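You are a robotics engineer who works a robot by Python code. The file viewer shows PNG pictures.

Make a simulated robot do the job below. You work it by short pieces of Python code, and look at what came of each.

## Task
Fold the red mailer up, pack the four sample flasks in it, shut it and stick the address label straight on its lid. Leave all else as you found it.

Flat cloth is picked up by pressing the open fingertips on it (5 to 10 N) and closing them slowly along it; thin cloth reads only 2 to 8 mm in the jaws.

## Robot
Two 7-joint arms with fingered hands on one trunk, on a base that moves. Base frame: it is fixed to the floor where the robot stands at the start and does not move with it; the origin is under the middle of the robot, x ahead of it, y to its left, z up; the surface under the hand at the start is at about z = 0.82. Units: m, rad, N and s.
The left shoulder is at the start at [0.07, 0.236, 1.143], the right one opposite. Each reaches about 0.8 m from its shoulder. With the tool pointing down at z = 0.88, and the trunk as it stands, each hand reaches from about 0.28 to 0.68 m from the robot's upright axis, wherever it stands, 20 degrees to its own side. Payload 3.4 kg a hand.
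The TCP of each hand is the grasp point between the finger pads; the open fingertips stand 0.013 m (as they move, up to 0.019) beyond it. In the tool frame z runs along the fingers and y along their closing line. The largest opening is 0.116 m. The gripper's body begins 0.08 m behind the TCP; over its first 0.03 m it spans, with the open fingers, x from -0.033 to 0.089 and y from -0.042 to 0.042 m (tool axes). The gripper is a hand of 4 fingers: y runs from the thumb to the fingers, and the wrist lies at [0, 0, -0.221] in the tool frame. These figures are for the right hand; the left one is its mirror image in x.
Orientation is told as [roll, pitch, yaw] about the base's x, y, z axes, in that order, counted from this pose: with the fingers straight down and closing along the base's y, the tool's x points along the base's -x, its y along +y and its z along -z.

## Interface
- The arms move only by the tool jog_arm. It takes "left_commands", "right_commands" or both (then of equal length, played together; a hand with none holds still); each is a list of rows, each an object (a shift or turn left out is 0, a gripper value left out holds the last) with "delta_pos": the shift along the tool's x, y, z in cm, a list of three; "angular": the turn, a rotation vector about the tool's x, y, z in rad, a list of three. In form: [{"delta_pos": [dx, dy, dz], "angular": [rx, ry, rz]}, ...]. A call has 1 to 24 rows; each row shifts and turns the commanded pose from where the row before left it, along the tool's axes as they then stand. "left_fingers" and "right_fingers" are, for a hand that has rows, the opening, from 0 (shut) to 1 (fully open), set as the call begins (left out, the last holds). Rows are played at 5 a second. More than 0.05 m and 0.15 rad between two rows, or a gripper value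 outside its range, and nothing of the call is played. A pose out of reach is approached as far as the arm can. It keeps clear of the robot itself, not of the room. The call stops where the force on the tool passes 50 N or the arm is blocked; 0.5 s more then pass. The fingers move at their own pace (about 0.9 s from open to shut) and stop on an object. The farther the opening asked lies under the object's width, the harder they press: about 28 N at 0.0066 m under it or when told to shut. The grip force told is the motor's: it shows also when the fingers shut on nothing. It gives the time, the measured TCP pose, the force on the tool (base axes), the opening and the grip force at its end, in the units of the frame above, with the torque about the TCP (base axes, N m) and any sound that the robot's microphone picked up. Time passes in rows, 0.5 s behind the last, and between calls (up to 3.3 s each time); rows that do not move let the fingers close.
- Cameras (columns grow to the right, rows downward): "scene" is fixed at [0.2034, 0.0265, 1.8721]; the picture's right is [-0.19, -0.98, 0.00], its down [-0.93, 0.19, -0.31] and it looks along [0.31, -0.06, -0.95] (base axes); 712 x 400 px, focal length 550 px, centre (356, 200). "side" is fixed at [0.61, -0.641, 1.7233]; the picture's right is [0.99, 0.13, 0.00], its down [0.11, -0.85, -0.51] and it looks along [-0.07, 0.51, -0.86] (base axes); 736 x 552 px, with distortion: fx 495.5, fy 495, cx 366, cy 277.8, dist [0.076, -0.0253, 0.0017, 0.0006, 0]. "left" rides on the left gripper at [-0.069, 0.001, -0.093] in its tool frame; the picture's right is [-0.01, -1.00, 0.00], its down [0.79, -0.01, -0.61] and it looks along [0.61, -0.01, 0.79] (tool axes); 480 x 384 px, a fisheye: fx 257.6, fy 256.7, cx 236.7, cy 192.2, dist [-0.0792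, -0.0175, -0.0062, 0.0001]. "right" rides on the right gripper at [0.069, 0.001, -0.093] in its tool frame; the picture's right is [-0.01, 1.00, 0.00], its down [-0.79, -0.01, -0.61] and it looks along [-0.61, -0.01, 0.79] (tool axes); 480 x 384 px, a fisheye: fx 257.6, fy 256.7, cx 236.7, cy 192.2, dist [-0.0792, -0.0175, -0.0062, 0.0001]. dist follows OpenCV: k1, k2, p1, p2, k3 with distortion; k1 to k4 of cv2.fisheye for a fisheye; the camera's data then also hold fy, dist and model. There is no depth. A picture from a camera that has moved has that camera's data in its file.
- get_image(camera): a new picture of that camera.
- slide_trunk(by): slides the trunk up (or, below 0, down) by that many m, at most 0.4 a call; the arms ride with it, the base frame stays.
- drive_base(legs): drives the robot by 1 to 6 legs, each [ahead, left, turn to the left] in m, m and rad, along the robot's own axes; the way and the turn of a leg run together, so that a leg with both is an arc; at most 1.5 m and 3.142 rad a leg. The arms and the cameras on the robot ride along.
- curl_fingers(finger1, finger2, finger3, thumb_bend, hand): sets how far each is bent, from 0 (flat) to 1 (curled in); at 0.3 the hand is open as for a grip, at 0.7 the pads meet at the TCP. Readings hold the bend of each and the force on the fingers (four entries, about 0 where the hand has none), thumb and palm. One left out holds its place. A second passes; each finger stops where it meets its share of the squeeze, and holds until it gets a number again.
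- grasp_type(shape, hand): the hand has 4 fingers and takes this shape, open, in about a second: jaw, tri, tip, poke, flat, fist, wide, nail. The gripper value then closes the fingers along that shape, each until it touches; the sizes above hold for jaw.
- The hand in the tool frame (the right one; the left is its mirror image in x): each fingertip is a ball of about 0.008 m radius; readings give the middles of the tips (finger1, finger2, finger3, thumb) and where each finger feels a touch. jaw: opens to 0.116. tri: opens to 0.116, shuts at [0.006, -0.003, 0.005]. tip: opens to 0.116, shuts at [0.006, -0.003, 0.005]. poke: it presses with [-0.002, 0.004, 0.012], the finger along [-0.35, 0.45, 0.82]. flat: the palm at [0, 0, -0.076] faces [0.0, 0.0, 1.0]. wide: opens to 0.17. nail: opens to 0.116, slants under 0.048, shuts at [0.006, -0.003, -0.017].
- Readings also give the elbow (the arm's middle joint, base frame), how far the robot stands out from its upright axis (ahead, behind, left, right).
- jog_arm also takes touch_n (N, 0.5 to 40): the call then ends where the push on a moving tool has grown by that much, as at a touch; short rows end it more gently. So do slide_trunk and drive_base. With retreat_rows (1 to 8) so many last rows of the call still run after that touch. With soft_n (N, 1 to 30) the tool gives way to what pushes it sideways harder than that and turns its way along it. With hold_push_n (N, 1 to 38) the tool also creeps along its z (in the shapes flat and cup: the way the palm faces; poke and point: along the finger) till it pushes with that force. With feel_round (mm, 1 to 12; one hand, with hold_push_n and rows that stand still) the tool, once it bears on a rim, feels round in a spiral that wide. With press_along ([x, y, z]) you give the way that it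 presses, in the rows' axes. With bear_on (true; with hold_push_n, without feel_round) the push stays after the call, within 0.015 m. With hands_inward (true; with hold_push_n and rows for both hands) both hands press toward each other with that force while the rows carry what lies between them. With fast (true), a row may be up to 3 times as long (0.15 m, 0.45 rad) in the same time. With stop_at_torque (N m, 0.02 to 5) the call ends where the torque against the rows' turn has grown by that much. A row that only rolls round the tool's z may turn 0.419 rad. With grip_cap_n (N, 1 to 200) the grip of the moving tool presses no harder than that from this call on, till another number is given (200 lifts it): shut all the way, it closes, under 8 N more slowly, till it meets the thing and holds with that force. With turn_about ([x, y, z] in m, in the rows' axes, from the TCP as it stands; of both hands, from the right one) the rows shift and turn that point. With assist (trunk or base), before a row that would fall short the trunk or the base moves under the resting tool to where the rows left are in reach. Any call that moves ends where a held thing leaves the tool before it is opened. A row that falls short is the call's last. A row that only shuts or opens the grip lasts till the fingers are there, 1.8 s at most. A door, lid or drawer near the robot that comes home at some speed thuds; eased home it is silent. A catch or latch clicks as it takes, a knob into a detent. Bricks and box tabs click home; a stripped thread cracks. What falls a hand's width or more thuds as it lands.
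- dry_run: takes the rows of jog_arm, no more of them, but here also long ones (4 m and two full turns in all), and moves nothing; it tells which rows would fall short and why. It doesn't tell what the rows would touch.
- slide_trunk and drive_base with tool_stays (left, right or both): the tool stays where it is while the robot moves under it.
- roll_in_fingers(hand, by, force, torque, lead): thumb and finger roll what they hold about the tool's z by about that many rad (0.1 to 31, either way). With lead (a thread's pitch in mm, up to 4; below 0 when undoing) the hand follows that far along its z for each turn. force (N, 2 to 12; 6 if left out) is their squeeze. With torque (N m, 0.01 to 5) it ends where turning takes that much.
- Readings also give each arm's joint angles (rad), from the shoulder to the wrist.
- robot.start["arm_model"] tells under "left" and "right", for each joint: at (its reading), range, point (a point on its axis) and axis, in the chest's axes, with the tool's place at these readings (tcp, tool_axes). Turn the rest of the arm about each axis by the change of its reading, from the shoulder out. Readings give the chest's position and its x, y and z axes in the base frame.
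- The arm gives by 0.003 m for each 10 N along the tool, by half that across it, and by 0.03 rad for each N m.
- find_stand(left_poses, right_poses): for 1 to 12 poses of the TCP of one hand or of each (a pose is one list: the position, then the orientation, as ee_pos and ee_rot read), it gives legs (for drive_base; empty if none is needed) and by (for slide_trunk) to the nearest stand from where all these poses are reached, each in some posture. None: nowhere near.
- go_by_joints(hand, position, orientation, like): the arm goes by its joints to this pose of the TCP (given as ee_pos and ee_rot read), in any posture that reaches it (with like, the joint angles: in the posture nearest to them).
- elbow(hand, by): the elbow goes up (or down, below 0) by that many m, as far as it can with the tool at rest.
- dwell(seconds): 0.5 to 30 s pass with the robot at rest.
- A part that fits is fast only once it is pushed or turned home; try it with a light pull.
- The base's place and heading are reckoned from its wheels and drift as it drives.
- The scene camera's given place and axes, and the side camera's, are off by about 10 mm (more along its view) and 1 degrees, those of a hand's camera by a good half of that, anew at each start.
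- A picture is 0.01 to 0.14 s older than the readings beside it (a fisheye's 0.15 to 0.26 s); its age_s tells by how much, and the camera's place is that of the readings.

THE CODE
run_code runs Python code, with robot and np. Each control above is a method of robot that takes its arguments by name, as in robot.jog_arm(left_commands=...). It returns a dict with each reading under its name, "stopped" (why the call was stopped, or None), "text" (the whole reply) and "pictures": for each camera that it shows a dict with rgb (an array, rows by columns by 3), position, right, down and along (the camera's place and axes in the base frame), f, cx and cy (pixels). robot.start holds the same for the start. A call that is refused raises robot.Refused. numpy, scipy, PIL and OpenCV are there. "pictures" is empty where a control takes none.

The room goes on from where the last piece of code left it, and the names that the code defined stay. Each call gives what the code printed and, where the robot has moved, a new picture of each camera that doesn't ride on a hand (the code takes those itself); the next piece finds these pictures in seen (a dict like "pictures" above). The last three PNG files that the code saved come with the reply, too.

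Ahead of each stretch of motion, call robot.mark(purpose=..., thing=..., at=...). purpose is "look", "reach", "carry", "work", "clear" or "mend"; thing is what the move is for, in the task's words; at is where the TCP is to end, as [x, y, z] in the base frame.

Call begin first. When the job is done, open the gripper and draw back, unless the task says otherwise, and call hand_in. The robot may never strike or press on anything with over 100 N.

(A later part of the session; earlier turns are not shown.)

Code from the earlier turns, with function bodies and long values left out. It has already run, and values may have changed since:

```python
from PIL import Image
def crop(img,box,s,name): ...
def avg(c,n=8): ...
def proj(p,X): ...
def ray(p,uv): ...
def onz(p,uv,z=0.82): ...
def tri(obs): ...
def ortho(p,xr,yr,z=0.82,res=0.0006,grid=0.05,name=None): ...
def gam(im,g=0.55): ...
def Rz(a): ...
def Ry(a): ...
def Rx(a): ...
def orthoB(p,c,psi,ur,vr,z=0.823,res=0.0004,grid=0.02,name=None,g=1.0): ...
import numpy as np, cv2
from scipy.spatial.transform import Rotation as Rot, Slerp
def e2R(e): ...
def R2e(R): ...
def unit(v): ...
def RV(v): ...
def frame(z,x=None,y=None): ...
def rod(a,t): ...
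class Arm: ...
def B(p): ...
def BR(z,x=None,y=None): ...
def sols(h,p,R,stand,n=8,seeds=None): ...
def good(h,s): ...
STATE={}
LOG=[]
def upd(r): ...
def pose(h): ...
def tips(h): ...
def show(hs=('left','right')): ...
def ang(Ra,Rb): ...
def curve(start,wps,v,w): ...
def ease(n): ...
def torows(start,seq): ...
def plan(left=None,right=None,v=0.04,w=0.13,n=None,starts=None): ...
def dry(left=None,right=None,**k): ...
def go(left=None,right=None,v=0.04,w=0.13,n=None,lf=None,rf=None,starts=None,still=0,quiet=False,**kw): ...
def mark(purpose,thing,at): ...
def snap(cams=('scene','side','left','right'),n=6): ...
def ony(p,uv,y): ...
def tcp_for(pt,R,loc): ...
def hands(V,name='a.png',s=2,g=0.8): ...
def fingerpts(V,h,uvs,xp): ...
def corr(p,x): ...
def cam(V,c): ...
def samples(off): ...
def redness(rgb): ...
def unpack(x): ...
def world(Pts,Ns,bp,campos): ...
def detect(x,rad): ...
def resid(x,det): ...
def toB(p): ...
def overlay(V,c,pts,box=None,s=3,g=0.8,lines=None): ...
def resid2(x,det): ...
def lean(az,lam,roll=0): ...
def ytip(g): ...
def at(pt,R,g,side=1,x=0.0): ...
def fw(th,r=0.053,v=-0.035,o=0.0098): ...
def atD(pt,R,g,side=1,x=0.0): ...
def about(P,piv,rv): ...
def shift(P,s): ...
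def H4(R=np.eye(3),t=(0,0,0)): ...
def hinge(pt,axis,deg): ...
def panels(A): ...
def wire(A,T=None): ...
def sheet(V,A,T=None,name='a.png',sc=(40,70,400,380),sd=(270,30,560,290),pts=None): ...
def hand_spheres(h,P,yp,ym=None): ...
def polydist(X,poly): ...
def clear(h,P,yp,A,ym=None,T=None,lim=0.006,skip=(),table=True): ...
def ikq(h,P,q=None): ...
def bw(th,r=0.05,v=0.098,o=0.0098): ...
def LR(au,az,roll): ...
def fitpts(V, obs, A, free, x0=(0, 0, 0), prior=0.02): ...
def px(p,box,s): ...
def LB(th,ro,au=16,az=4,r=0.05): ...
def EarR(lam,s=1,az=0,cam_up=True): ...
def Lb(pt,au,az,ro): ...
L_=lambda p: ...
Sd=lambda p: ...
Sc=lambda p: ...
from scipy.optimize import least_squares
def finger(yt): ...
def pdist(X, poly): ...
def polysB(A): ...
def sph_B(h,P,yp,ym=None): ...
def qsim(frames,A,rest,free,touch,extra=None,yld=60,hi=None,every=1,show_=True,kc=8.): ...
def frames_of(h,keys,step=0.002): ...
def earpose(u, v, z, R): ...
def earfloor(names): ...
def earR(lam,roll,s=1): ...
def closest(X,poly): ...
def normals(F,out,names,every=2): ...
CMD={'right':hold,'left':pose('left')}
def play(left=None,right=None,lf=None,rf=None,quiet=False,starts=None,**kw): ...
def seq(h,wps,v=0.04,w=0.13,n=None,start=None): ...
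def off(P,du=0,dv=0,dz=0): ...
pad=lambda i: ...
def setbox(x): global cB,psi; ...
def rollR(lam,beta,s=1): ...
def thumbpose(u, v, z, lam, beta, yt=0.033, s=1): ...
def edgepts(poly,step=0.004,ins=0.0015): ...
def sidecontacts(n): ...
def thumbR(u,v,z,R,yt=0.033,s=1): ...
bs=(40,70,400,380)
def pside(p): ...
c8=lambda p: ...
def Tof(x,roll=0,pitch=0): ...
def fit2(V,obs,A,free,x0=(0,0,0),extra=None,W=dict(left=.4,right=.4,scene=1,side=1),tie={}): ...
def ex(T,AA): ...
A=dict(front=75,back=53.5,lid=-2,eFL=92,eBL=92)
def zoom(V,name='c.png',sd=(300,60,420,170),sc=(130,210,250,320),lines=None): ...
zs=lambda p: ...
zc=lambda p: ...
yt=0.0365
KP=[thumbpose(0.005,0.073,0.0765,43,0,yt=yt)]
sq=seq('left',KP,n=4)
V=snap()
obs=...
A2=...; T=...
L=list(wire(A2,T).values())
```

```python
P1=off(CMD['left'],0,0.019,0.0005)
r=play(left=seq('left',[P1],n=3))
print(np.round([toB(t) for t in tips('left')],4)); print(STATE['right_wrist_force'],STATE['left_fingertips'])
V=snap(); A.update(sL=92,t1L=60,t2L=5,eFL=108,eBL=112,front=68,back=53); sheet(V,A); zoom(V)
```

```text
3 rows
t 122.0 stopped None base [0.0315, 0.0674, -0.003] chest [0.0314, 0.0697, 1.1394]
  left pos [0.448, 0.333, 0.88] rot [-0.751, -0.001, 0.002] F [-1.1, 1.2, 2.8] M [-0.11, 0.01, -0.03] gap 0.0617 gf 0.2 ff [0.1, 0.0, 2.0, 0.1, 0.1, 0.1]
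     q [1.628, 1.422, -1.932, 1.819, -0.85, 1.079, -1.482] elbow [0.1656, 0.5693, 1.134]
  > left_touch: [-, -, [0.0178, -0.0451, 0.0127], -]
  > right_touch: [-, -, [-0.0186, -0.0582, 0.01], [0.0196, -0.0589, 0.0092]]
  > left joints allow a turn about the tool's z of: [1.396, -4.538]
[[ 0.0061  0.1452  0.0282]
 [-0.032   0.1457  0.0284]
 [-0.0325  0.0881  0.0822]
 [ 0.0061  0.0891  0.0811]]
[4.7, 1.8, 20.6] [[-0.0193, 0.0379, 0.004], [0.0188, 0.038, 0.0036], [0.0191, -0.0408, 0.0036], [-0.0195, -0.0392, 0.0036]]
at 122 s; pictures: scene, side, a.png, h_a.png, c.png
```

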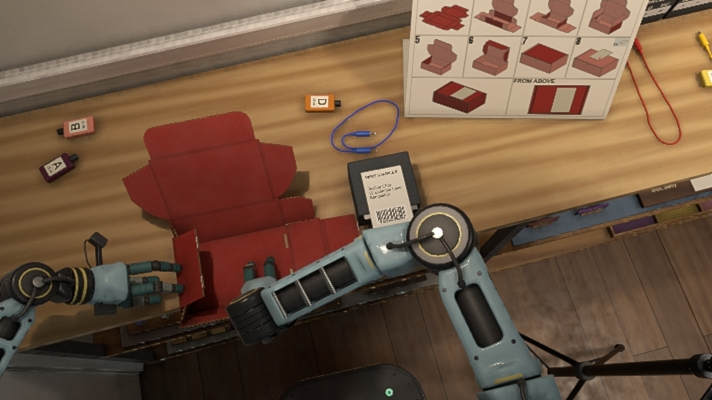

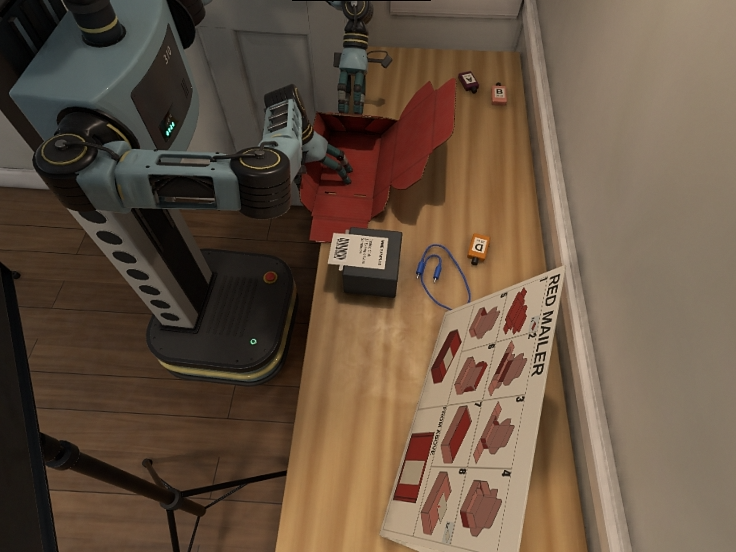

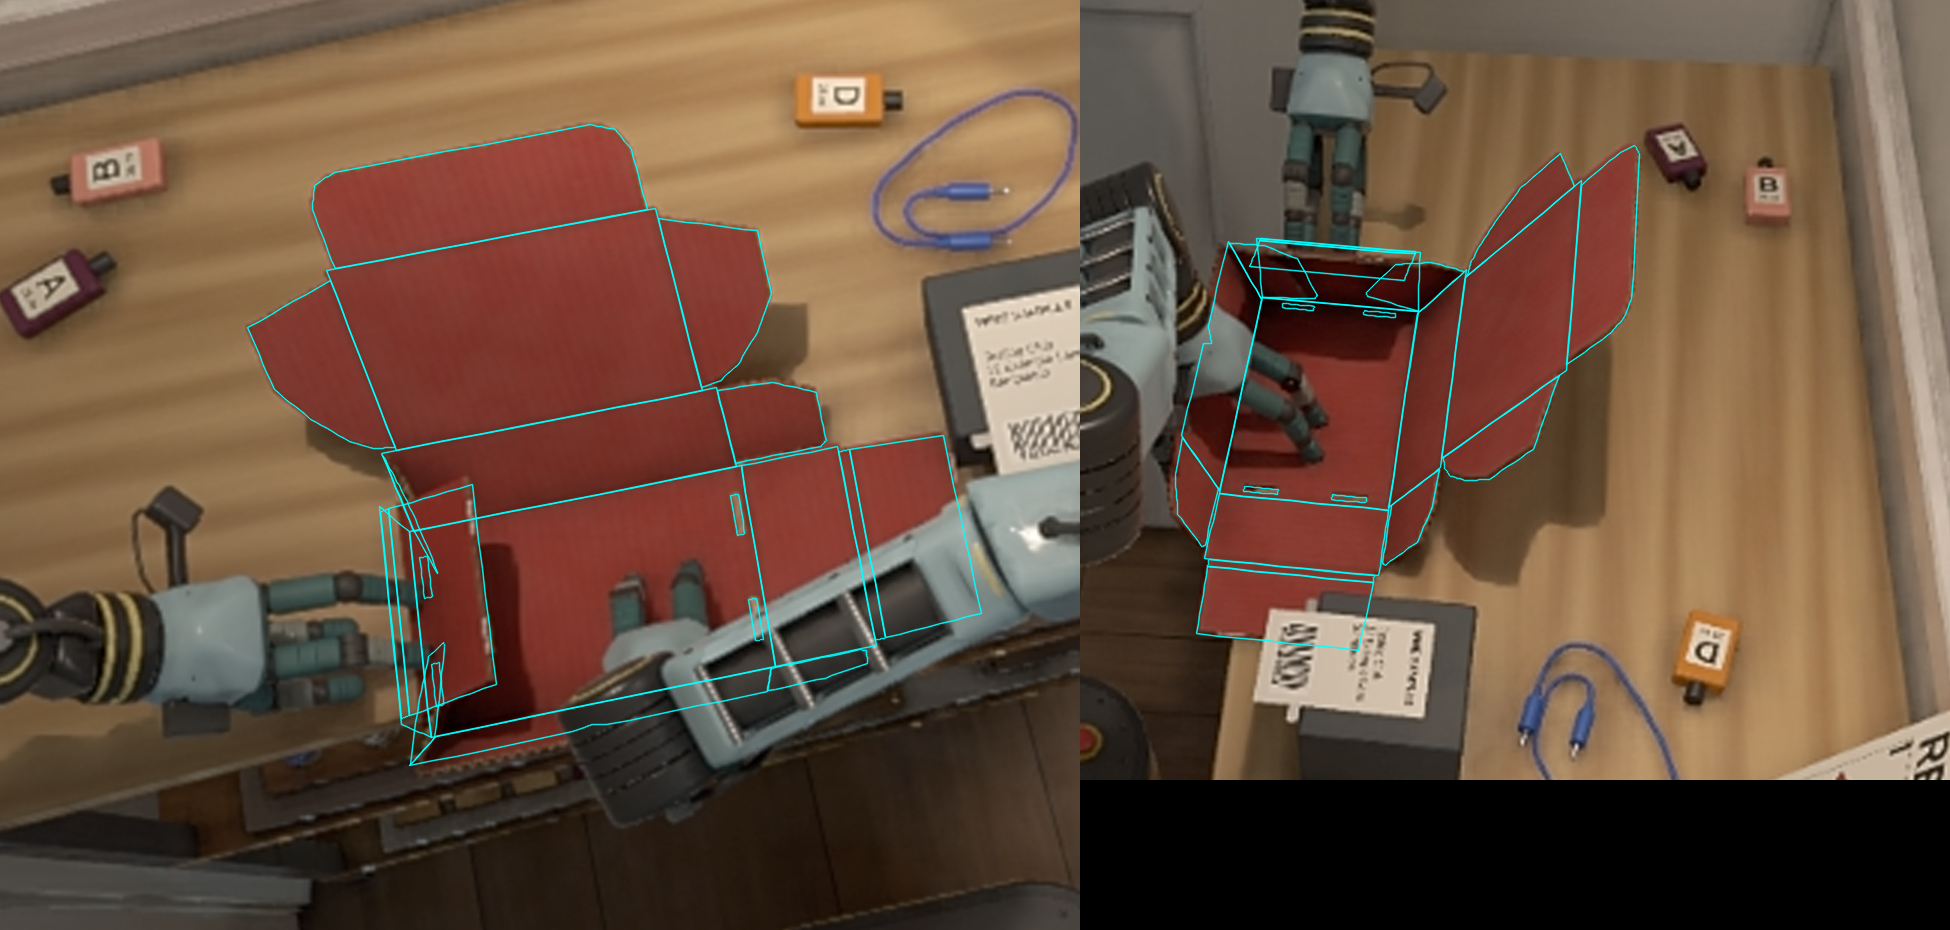

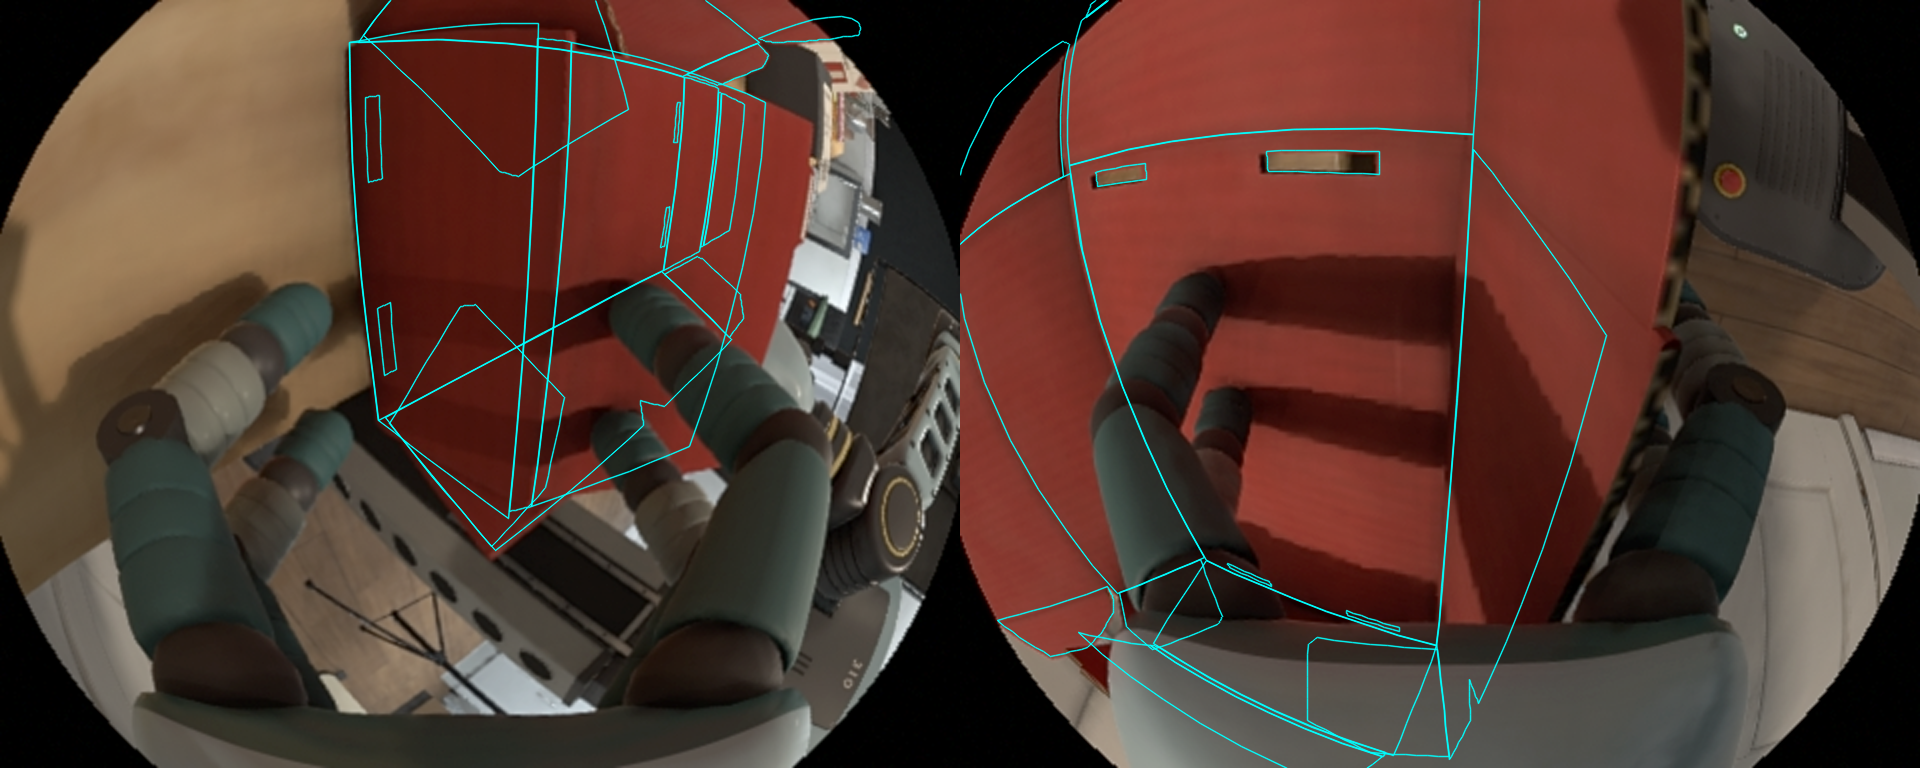

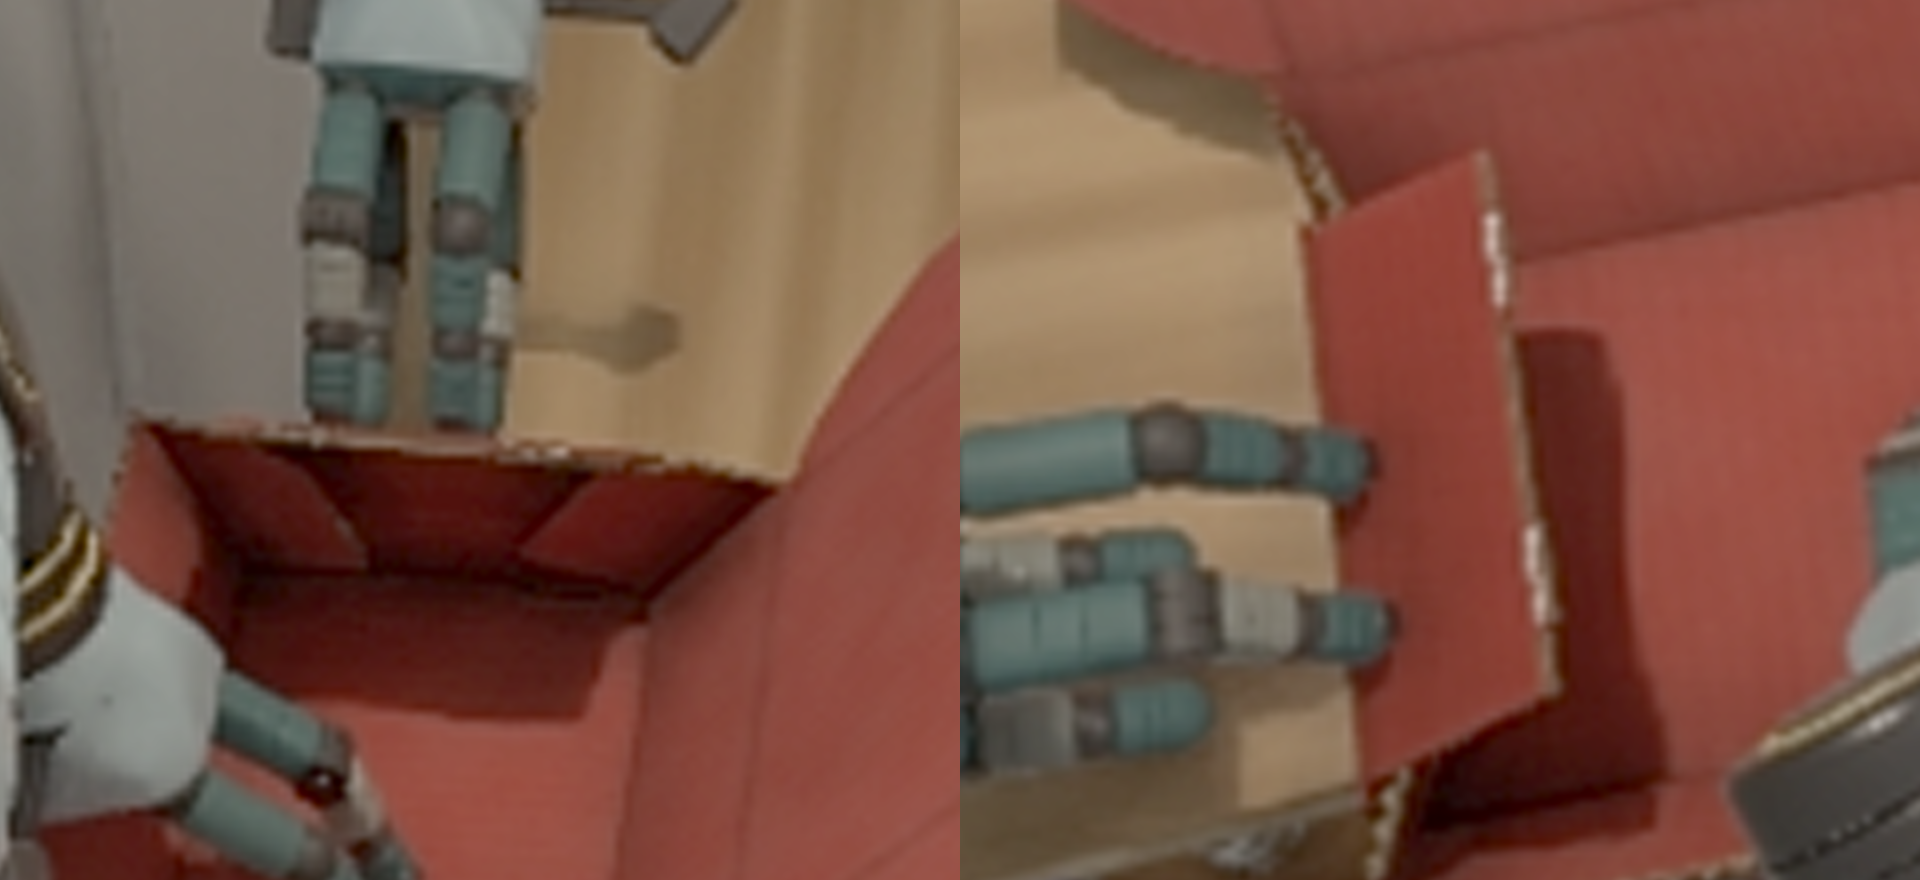

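```python
setbox(np.array([-0.0002,-0.0001,-0.002]))
A=dict(front=63.5,back=53,lid=-2,eFL=85,eBL=85)
def BP(u,v,z,R): return (B([u,v,z]),R)
Ra=rollR(32,0); Rb=earR(8,-10); sl=Slerp([0,1],Rot.from_matrix([Ra,Rb])); print(np.degrees(ang(Ra,Rb)))
W=[BP(-0.014,0.178,0.097,Ra),BP(-0.035,0.178,0.145,sl(0.3).as_matrix()),BP(-0.072,0.115,0.148,sl(0.72).as_matrix()),BP(-0.097,0.062,0.10,Rb),BP(-0.088,0.057,0.038,Rb)]
sq=seq('left',W,v=0.035,w=0.14); print(len(sq))
q=None
for i,P in enumerate(sq):
    q,e,el,wr=ikq('left',P,q)
    print(i,np.round(toB(P[0]),3),np.round(q,2),round(e,4),np.round(el,2),np.round(wr,2),'|',clear('left',P,0.033,dict(A,sL=60,t1L=15,t2L=15),lim=0.008),'|',clear('left',P,0.033,dict(A,sL=80,t1L=15,t2L=15),lim=0.008))
print(np.round(ikq('right',pose('right'))[3],3))
# dispenser geometry
o=ortho if False else None
Image.fromarray(np.hstack([overlay(V,'scene',None,(330,135,440,245),8),overlay(V,'side',None,(310,210,420,320),8)])).save('a.png')
```

```text
box [0.4615 0.2127 0.823 ] 0.002
96.16830390174856
17
0 [-0.014  0.145  0.069] [ 1.67  1.45 -1.91  1.79 -0.9   1.16 -1.45] 0.0 [0.16 0.57 1.14] [0.45 0.5  1.06] | f3d-t2L:3 f3p-t2L:0 thd-t2L:3 thp-t2L:0 | f3d-t2L:1 f3t-t2L:-7 thd-t2L:1 tht-t2L:-7
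1 [-0.014  0.174  0.089] [ 1.74  1.48 -1.88  1.78 -0.99  1.28 -1.39] 0.0 [0.15 0.57 1.14] [0.45 0.51 1.1 ] | f3d-t2L:-6 f3t-t2L:-9 thd-t2L:-6 tht-t2L:-8 | 
2 [-0.015  0.178  0.106] [ 1.78  1.48 -1.85  1.81 -1.05  1.35 -1.39] 0.0 [0.15 0.57 1.14] [0.45 0.5  1.12] | f3d-t2L:1 f3t-t2L:-4 thd-t2L:-0 tht-t2L:-7 | 
3 [-0.02   0.178  0.123] [ 1.81  1.48 -1.82  1.84 -1.08  1.41 -1.47] 0.0 [0.15 0.57 1.14] [0.45 0.5  1.14] | f3t-t2L:3 tht-t2L:3 | 
4 [-0.027  0.178  0.137] [ 1.84  1.49 -1.8   1.88 -1.1   1.46 -1.54] 0.0 [0.15 0.58 1.15] [0.44 0.49 1.16] |  | 
5 [-0.034  0.178  0.145] [ 1.86  1.51 -1.78  1.92 -1.13  1.5  -1.62] 0.0 [0.14 0.58 1.15] [0.43 0.48 1.17] |  | 
6 [-0.041  0.175  0.146] [ 1.87  1.52 -1.77  1.97 -1.17  1.51 -1.71] 0.0 [0.14 0.58 1.15] [0.42 0.47 1.17] |  | 
7 [-0.048  0.165  0.147] [ 1.88  1.52 -1.76  2.04 -1.21  1.51 -1.77] 0.0 [0.14 0.58 1.15] [0.42 0.45 1.18] |  | 
8 [-0.055  0.151  0.147] [ 1.89  1.52 -1.76  2.12 -1.24  1.5  -1.82] 0.0 [0.14 0.58 1.15] [0.4  0.43 1.18] |  | 
9 [-0.062  0.135  0.148] [ 1.9   1.51 -1.75  2.2  -1.28  1.49 -1.86] 0.0 [0.14 0.58 1.15] [0.39 0.41 1.18] |  | 
10 [-0.07   0.119  0.148] [ 1.9   1.49 -1.74  2.27 -1.32  1.48 -1.89] 0.0 [0.15 0.58 1.15] [0.38 0.38 1.19] | f2t-t2L:5 | 
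11 [-0.078  0.104  0.145] [ 1.9   1.48 -1.74  2.35 -1.37  1.46 -1.93] 0.0 [0.15 0.57 1.15] [0.37 0.36 1.18] |  | f1t-t2L:8
12 [-0.087  0.085  0.133] [ 1.89  1.45 -1.76  2.43 -1.44  1.42 -1.95] 0.0 [0.16 0.57 1.15] [0.35 0.34 1.17] |  | f2t-t2L:1
13 [-0.095  0.069  0.115] [ 1.85  1.41 -1.79  2.5  -1.55  1.37 -1.96] 0.0003 [0.17 0.57 1.15] [0.33 0.32 1.15] |  | f2d-t2L:-4 f2t-t2L:4
14 [-0.097  0.061  0.094] [ 1.78  1.37 -1.81  2.5  -1.65  1.33 -2.01] 0.0062 [0.18 0.57 1.15] [0.34 0.3  1.13] |  | f2d-t2L:4 f2p-t2L:7
15 [-0.093  0.058  0.062] [ 1.7   1.35 -1.87  2.5  -1.8   1.25 -1.97] 0.0013 [0.19 0.57 1.14] [0.33 0.3  1.1 ] |  | f2p-t2L:4
16 [-0.088  0.057  0.038] [ 1.65  1.32 -1.92  2.47 -1.88  1.19 -1.95] 0.0 [0.19 0.56 1.14] [0.34 0.3  1.08] |  | palm-t2L:1
[0.339 0.16  1.025]
at 122 s; pictures: a.png
```

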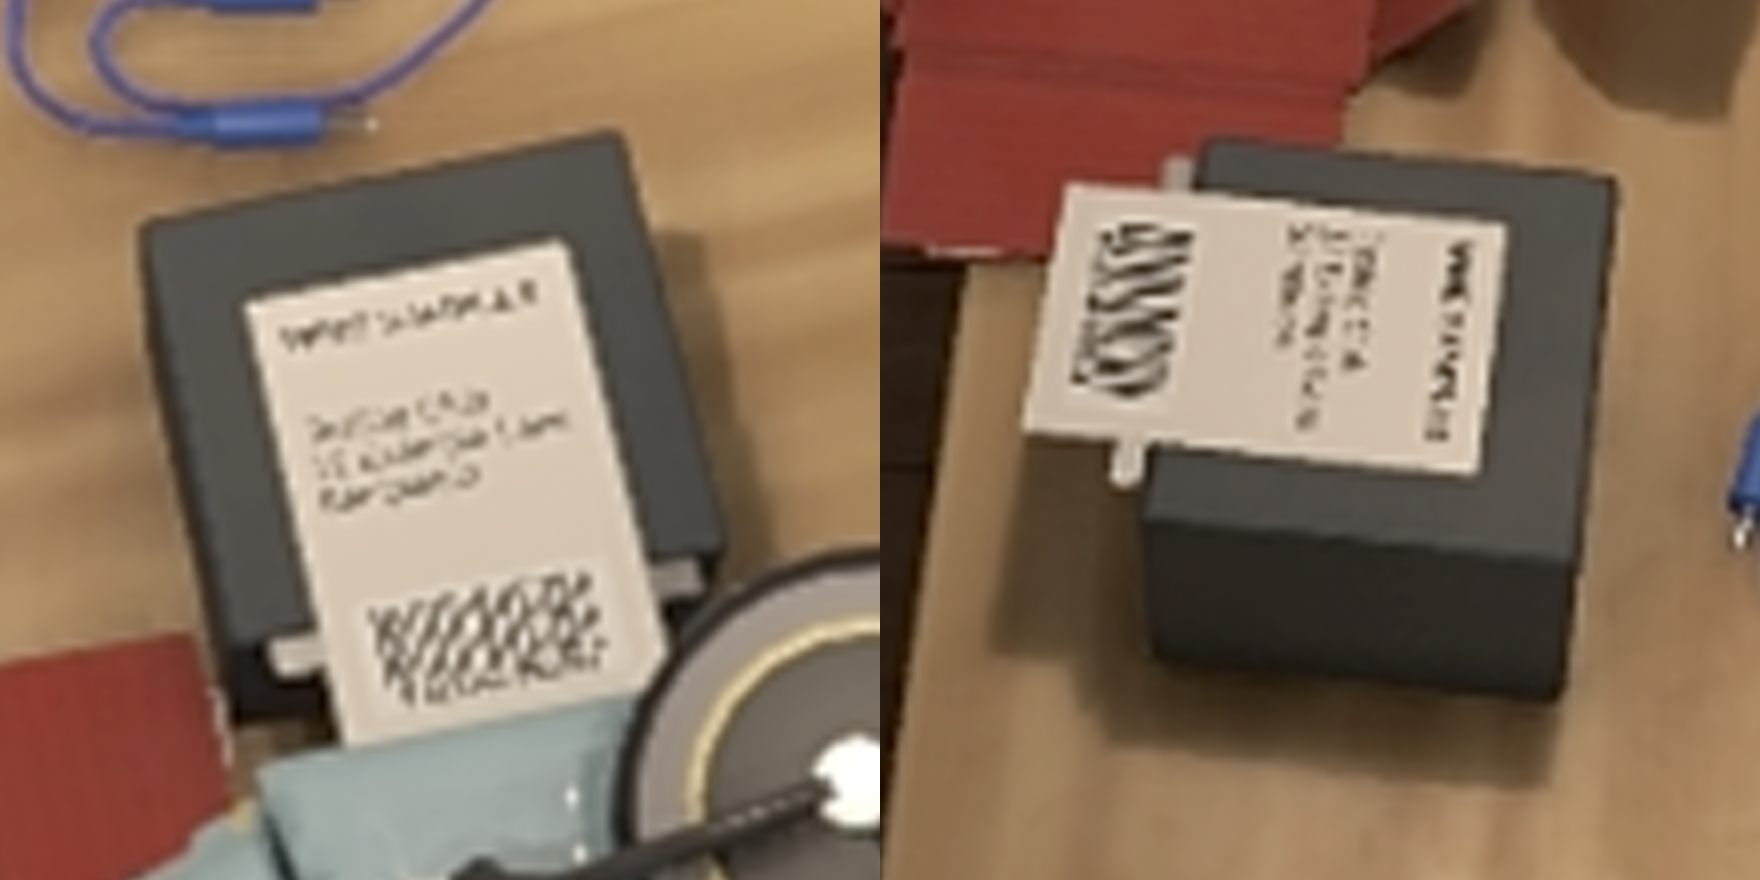

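```python
import time
import inspect
print(A)
V=snap(); sheet(V,A); show()
Image.fromarray(np.hstack([cv2.resize(V['scene']['rgb'].astype(np.uint8),None,fx=1.38,fy=1.38)[:552],V['side']['rgb'].astype(np.uint8)])).save('b.png')
```

```text
{'front': 63.5, 'back': 53, 'lid': -2, 'eFL': 85, 'eBL': 85}
t 122.0 stopped None base [0.0315, 0.0674, -0.003] chest [0.0314, 0.0697, 1.1394]
  left pos [0.448, 0.333, 0.88] rot [-0.751, -0.001, 0.002] F [-1.1, 1.2, 2.8] M [-0.11, 0.01, -0.03] gap 0.0617 gf 0.2 ff [0.1, 0.0, 2.0, 0.1, 0.1, 0.1]
     q [1.628, 1.422, -1.932, 1.819, -0.85, 1.079, -1.482] elbow [0.1656, 0.5693, 1.134]
  right pos [0.4043, 0.1628, 0.8138] rot [-0.301, -0.003, 1.609] F [4.7, 1.8, 20.6] M [0.02, -1.13, 0.09] gap 0.1046 gf 0.0 ff [0.0, 0.0, 9.3, 0.0, 11.1, 0.0]
     q [1.518, -0.033, -1.878, 1.733, -1.981, 1.34, 1.829] elbow [0.3714, -0.1294, 1.1179]
  > left_touch: [-, -, [0.0178, -0.0451, 0.0127], -]
  > right_touch: [-, -, [-0.0186, -0.0582, 0.01], [0.0196, -0.0589, 0.0092]]
  > left joints allow a turn about the tool's z of: [1.396, -4.538]
at 122 s; pictures: a.png, h_a.png, b.png
```

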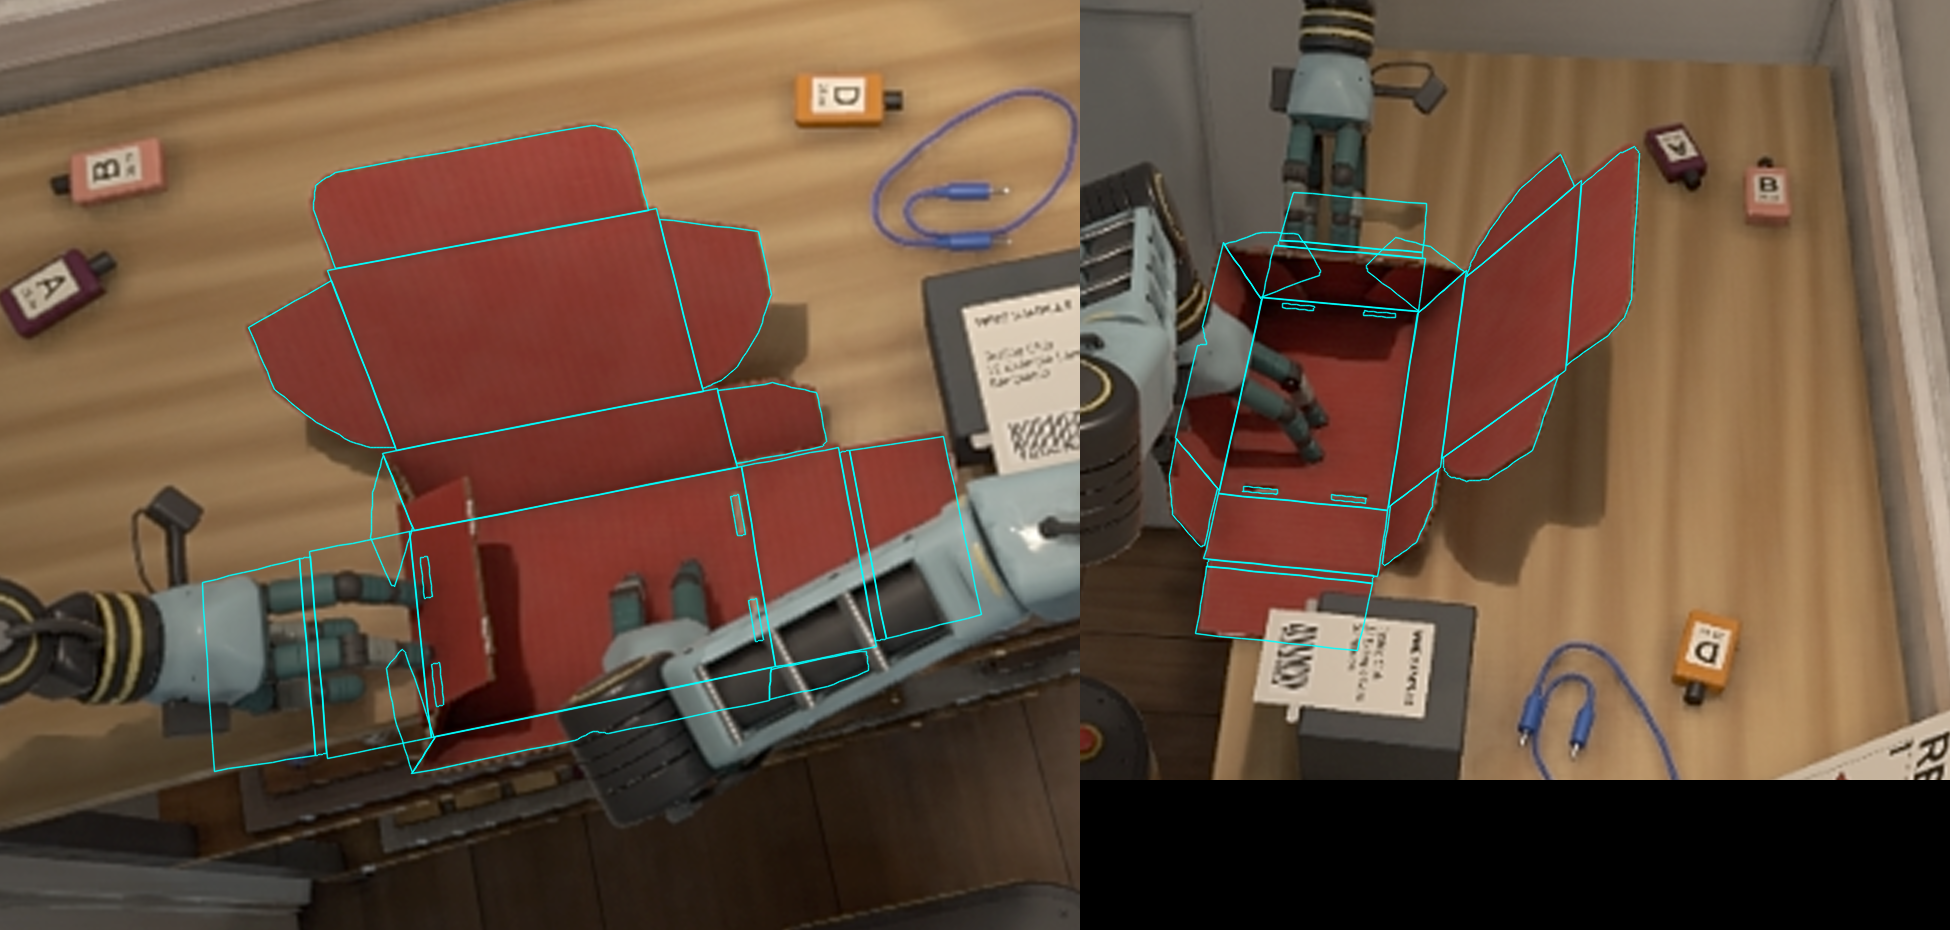

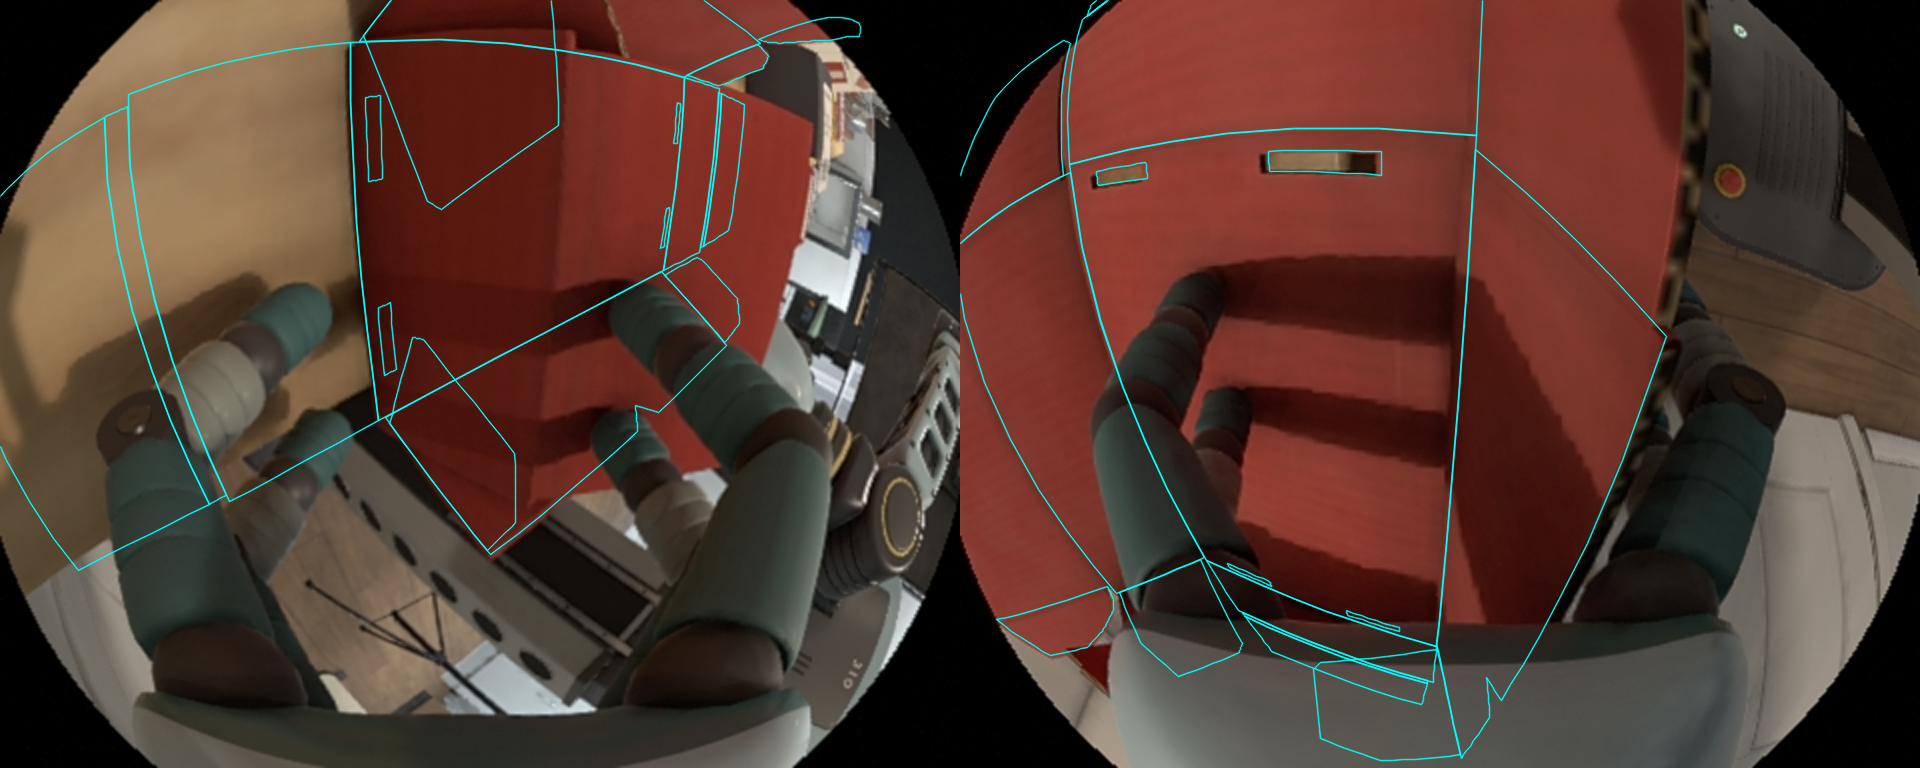

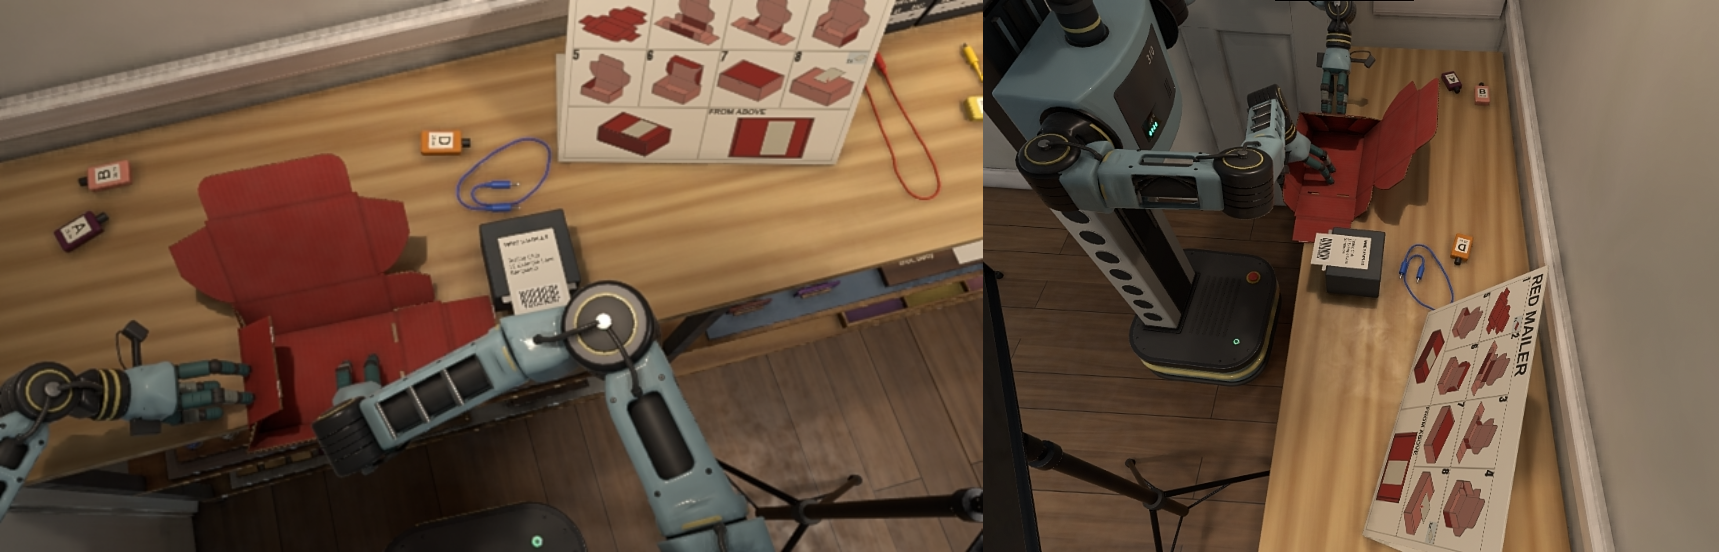

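```python
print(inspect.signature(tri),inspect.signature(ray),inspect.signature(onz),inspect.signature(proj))
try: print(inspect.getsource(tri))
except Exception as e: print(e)
sc_=lambda p:(330+(p[0]+.5)/8-.5,135+(p[1]+.5)/8-.5); sd_=lambda p:(310+(p[0]-880+.5)/8-.5,210+(p[1]+.5)/8-.5)
pk=dict(BL=((145,228),(1615,178)),BR=((620,132),(1575,562)),FR=((722,548),(1142,518)),FL=((218,648),(1205,142)),lBL=((243,302),(1507,227)),lBR=((565,237),(1478,473)))
cs,cd=cam(V,'scene'),cam(V,'side')
DISP={}
for k,(a,b) in pk.items():
    s=least_squares(lambda X:np.r_[proj(cs,X)[0]-sc_(a),proj(cd,X)[0]-sd_(b)],[.55,-.1,.89]); DISP[k]=s.x; print(k,s.x.round(4),s.fun.round(1))
for i,l in enumerate(LOG):
    p=np.array(l['left_ee_pos']); R=e2R(l['left_ee_rot'])
    print(i,l['t'],p.round(3),'z',R[:,2].round(2),'y',R[:,1].round(2),'gap',l['left_finger_gap'],l['stopped'])
```

```text
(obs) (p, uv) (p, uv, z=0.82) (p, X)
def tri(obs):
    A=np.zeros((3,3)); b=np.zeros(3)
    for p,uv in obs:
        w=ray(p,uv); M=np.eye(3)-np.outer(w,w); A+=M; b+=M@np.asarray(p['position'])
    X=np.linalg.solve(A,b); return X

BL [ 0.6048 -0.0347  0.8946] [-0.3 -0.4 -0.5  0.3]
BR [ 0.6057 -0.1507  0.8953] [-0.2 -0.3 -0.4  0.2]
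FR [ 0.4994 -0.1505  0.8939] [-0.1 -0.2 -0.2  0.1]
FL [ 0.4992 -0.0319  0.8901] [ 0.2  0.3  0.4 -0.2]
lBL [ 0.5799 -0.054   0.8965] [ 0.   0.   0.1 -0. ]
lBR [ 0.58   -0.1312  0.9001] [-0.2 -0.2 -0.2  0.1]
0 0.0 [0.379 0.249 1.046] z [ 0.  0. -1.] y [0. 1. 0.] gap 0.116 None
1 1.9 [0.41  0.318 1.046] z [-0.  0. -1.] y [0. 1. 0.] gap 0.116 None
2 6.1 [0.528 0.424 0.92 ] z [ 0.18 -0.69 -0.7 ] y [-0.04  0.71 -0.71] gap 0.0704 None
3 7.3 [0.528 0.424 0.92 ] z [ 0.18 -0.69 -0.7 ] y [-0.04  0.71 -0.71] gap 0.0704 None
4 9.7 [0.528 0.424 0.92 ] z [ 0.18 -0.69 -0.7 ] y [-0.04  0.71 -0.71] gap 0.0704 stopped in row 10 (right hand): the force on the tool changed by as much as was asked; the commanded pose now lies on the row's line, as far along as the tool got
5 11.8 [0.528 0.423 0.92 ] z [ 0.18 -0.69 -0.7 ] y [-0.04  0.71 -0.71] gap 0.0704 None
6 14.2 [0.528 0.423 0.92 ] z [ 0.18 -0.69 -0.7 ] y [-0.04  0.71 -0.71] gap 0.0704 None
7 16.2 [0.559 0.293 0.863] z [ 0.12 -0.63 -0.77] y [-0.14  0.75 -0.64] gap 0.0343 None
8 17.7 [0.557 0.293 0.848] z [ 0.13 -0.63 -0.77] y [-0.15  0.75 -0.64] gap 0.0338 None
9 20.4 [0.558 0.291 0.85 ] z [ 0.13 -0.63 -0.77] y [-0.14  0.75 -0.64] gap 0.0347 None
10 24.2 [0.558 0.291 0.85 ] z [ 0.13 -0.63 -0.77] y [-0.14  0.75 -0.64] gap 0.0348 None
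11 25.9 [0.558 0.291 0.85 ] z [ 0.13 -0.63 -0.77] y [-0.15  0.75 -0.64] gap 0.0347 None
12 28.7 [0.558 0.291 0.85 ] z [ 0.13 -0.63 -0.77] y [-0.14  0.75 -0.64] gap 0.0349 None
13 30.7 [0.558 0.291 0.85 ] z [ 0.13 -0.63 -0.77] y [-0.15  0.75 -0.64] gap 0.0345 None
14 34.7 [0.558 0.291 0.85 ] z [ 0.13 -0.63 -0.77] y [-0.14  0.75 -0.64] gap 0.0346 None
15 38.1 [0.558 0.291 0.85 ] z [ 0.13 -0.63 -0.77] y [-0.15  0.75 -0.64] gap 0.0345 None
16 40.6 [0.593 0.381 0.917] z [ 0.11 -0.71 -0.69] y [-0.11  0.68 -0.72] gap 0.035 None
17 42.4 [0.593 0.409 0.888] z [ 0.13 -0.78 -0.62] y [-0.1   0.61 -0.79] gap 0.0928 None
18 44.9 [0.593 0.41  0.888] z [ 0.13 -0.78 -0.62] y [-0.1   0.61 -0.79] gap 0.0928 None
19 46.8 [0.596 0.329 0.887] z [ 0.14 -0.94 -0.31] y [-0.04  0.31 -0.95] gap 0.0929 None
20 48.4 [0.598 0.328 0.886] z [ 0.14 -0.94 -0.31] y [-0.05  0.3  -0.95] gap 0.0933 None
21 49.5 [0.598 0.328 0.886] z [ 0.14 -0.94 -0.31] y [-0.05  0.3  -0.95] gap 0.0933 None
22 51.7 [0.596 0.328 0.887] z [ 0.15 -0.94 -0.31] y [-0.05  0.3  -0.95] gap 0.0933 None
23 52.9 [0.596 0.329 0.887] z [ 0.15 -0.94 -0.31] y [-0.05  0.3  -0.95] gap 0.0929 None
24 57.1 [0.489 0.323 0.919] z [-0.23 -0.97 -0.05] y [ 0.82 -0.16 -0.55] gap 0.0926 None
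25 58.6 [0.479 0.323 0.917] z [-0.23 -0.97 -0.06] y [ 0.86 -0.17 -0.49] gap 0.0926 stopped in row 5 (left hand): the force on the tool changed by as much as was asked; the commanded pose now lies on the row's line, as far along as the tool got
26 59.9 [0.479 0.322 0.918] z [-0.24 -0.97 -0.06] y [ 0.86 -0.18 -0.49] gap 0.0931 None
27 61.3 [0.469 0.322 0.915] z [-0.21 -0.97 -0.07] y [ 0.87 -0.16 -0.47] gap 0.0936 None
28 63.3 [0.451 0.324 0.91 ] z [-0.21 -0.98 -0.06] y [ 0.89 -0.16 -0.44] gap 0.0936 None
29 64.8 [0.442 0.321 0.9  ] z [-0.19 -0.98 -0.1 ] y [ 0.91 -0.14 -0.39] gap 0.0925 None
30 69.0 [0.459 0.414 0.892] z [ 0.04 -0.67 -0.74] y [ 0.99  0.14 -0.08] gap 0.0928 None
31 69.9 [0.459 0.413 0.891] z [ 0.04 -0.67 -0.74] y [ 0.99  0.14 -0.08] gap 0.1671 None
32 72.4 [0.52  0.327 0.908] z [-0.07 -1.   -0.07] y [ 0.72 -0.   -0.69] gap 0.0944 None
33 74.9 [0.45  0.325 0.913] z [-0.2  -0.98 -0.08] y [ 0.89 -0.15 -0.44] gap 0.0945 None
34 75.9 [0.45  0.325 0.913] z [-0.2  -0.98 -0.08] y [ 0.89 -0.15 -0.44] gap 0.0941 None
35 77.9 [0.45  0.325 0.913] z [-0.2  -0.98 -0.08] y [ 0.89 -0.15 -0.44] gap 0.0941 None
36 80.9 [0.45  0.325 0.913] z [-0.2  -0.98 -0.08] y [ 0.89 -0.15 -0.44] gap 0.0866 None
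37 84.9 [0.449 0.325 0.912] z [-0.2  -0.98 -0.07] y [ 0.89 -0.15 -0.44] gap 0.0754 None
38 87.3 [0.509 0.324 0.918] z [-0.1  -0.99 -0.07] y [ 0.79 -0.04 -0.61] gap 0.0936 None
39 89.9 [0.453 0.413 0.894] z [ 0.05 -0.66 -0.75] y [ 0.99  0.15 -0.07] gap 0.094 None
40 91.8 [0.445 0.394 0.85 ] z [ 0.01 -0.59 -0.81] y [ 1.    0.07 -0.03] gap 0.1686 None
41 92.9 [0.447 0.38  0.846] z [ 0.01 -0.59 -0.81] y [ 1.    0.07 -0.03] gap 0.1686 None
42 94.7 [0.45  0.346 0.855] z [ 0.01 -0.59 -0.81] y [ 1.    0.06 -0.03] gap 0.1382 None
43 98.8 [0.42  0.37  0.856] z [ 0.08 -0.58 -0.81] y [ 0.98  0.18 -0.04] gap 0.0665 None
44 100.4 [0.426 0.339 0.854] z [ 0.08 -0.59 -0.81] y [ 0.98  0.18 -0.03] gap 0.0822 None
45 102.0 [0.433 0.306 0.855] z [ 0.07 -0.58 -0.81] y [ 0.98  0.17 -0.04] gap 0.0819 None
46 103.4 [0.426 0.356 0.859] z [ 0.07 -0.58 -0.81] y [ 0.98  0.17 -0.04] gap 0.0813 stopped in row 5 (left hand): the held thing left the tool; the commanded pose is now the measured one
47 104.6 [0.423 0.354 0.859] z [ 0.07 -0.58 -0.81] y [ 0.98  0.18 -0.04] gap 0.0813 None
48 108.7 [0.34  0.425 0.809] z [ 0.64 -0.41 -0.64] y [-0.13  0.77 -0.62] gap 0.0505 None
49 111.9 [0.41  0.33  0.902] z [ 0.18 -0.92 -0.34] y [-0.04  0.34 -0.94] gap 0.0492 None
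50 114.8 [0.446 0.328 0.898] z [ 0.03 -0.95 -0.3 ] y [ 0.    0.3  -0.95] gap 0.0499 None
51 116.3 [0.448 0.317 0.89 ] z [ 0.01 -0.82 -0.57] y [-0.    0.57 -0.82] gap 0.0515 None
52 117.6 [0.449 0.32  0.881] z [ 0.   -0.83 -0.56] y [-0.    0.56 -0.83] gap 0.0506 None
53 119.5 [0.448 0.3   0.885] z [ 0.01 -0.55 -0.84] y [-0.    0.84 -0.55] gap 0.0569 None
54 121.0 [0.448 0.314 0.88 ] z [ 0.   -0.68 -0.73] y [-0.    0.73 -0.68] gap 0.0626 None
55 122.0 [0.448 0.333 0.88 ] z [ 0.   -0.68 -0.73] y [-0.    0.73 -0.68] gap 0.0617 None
at 122 s; pictures: none, as the robot has not moved
```

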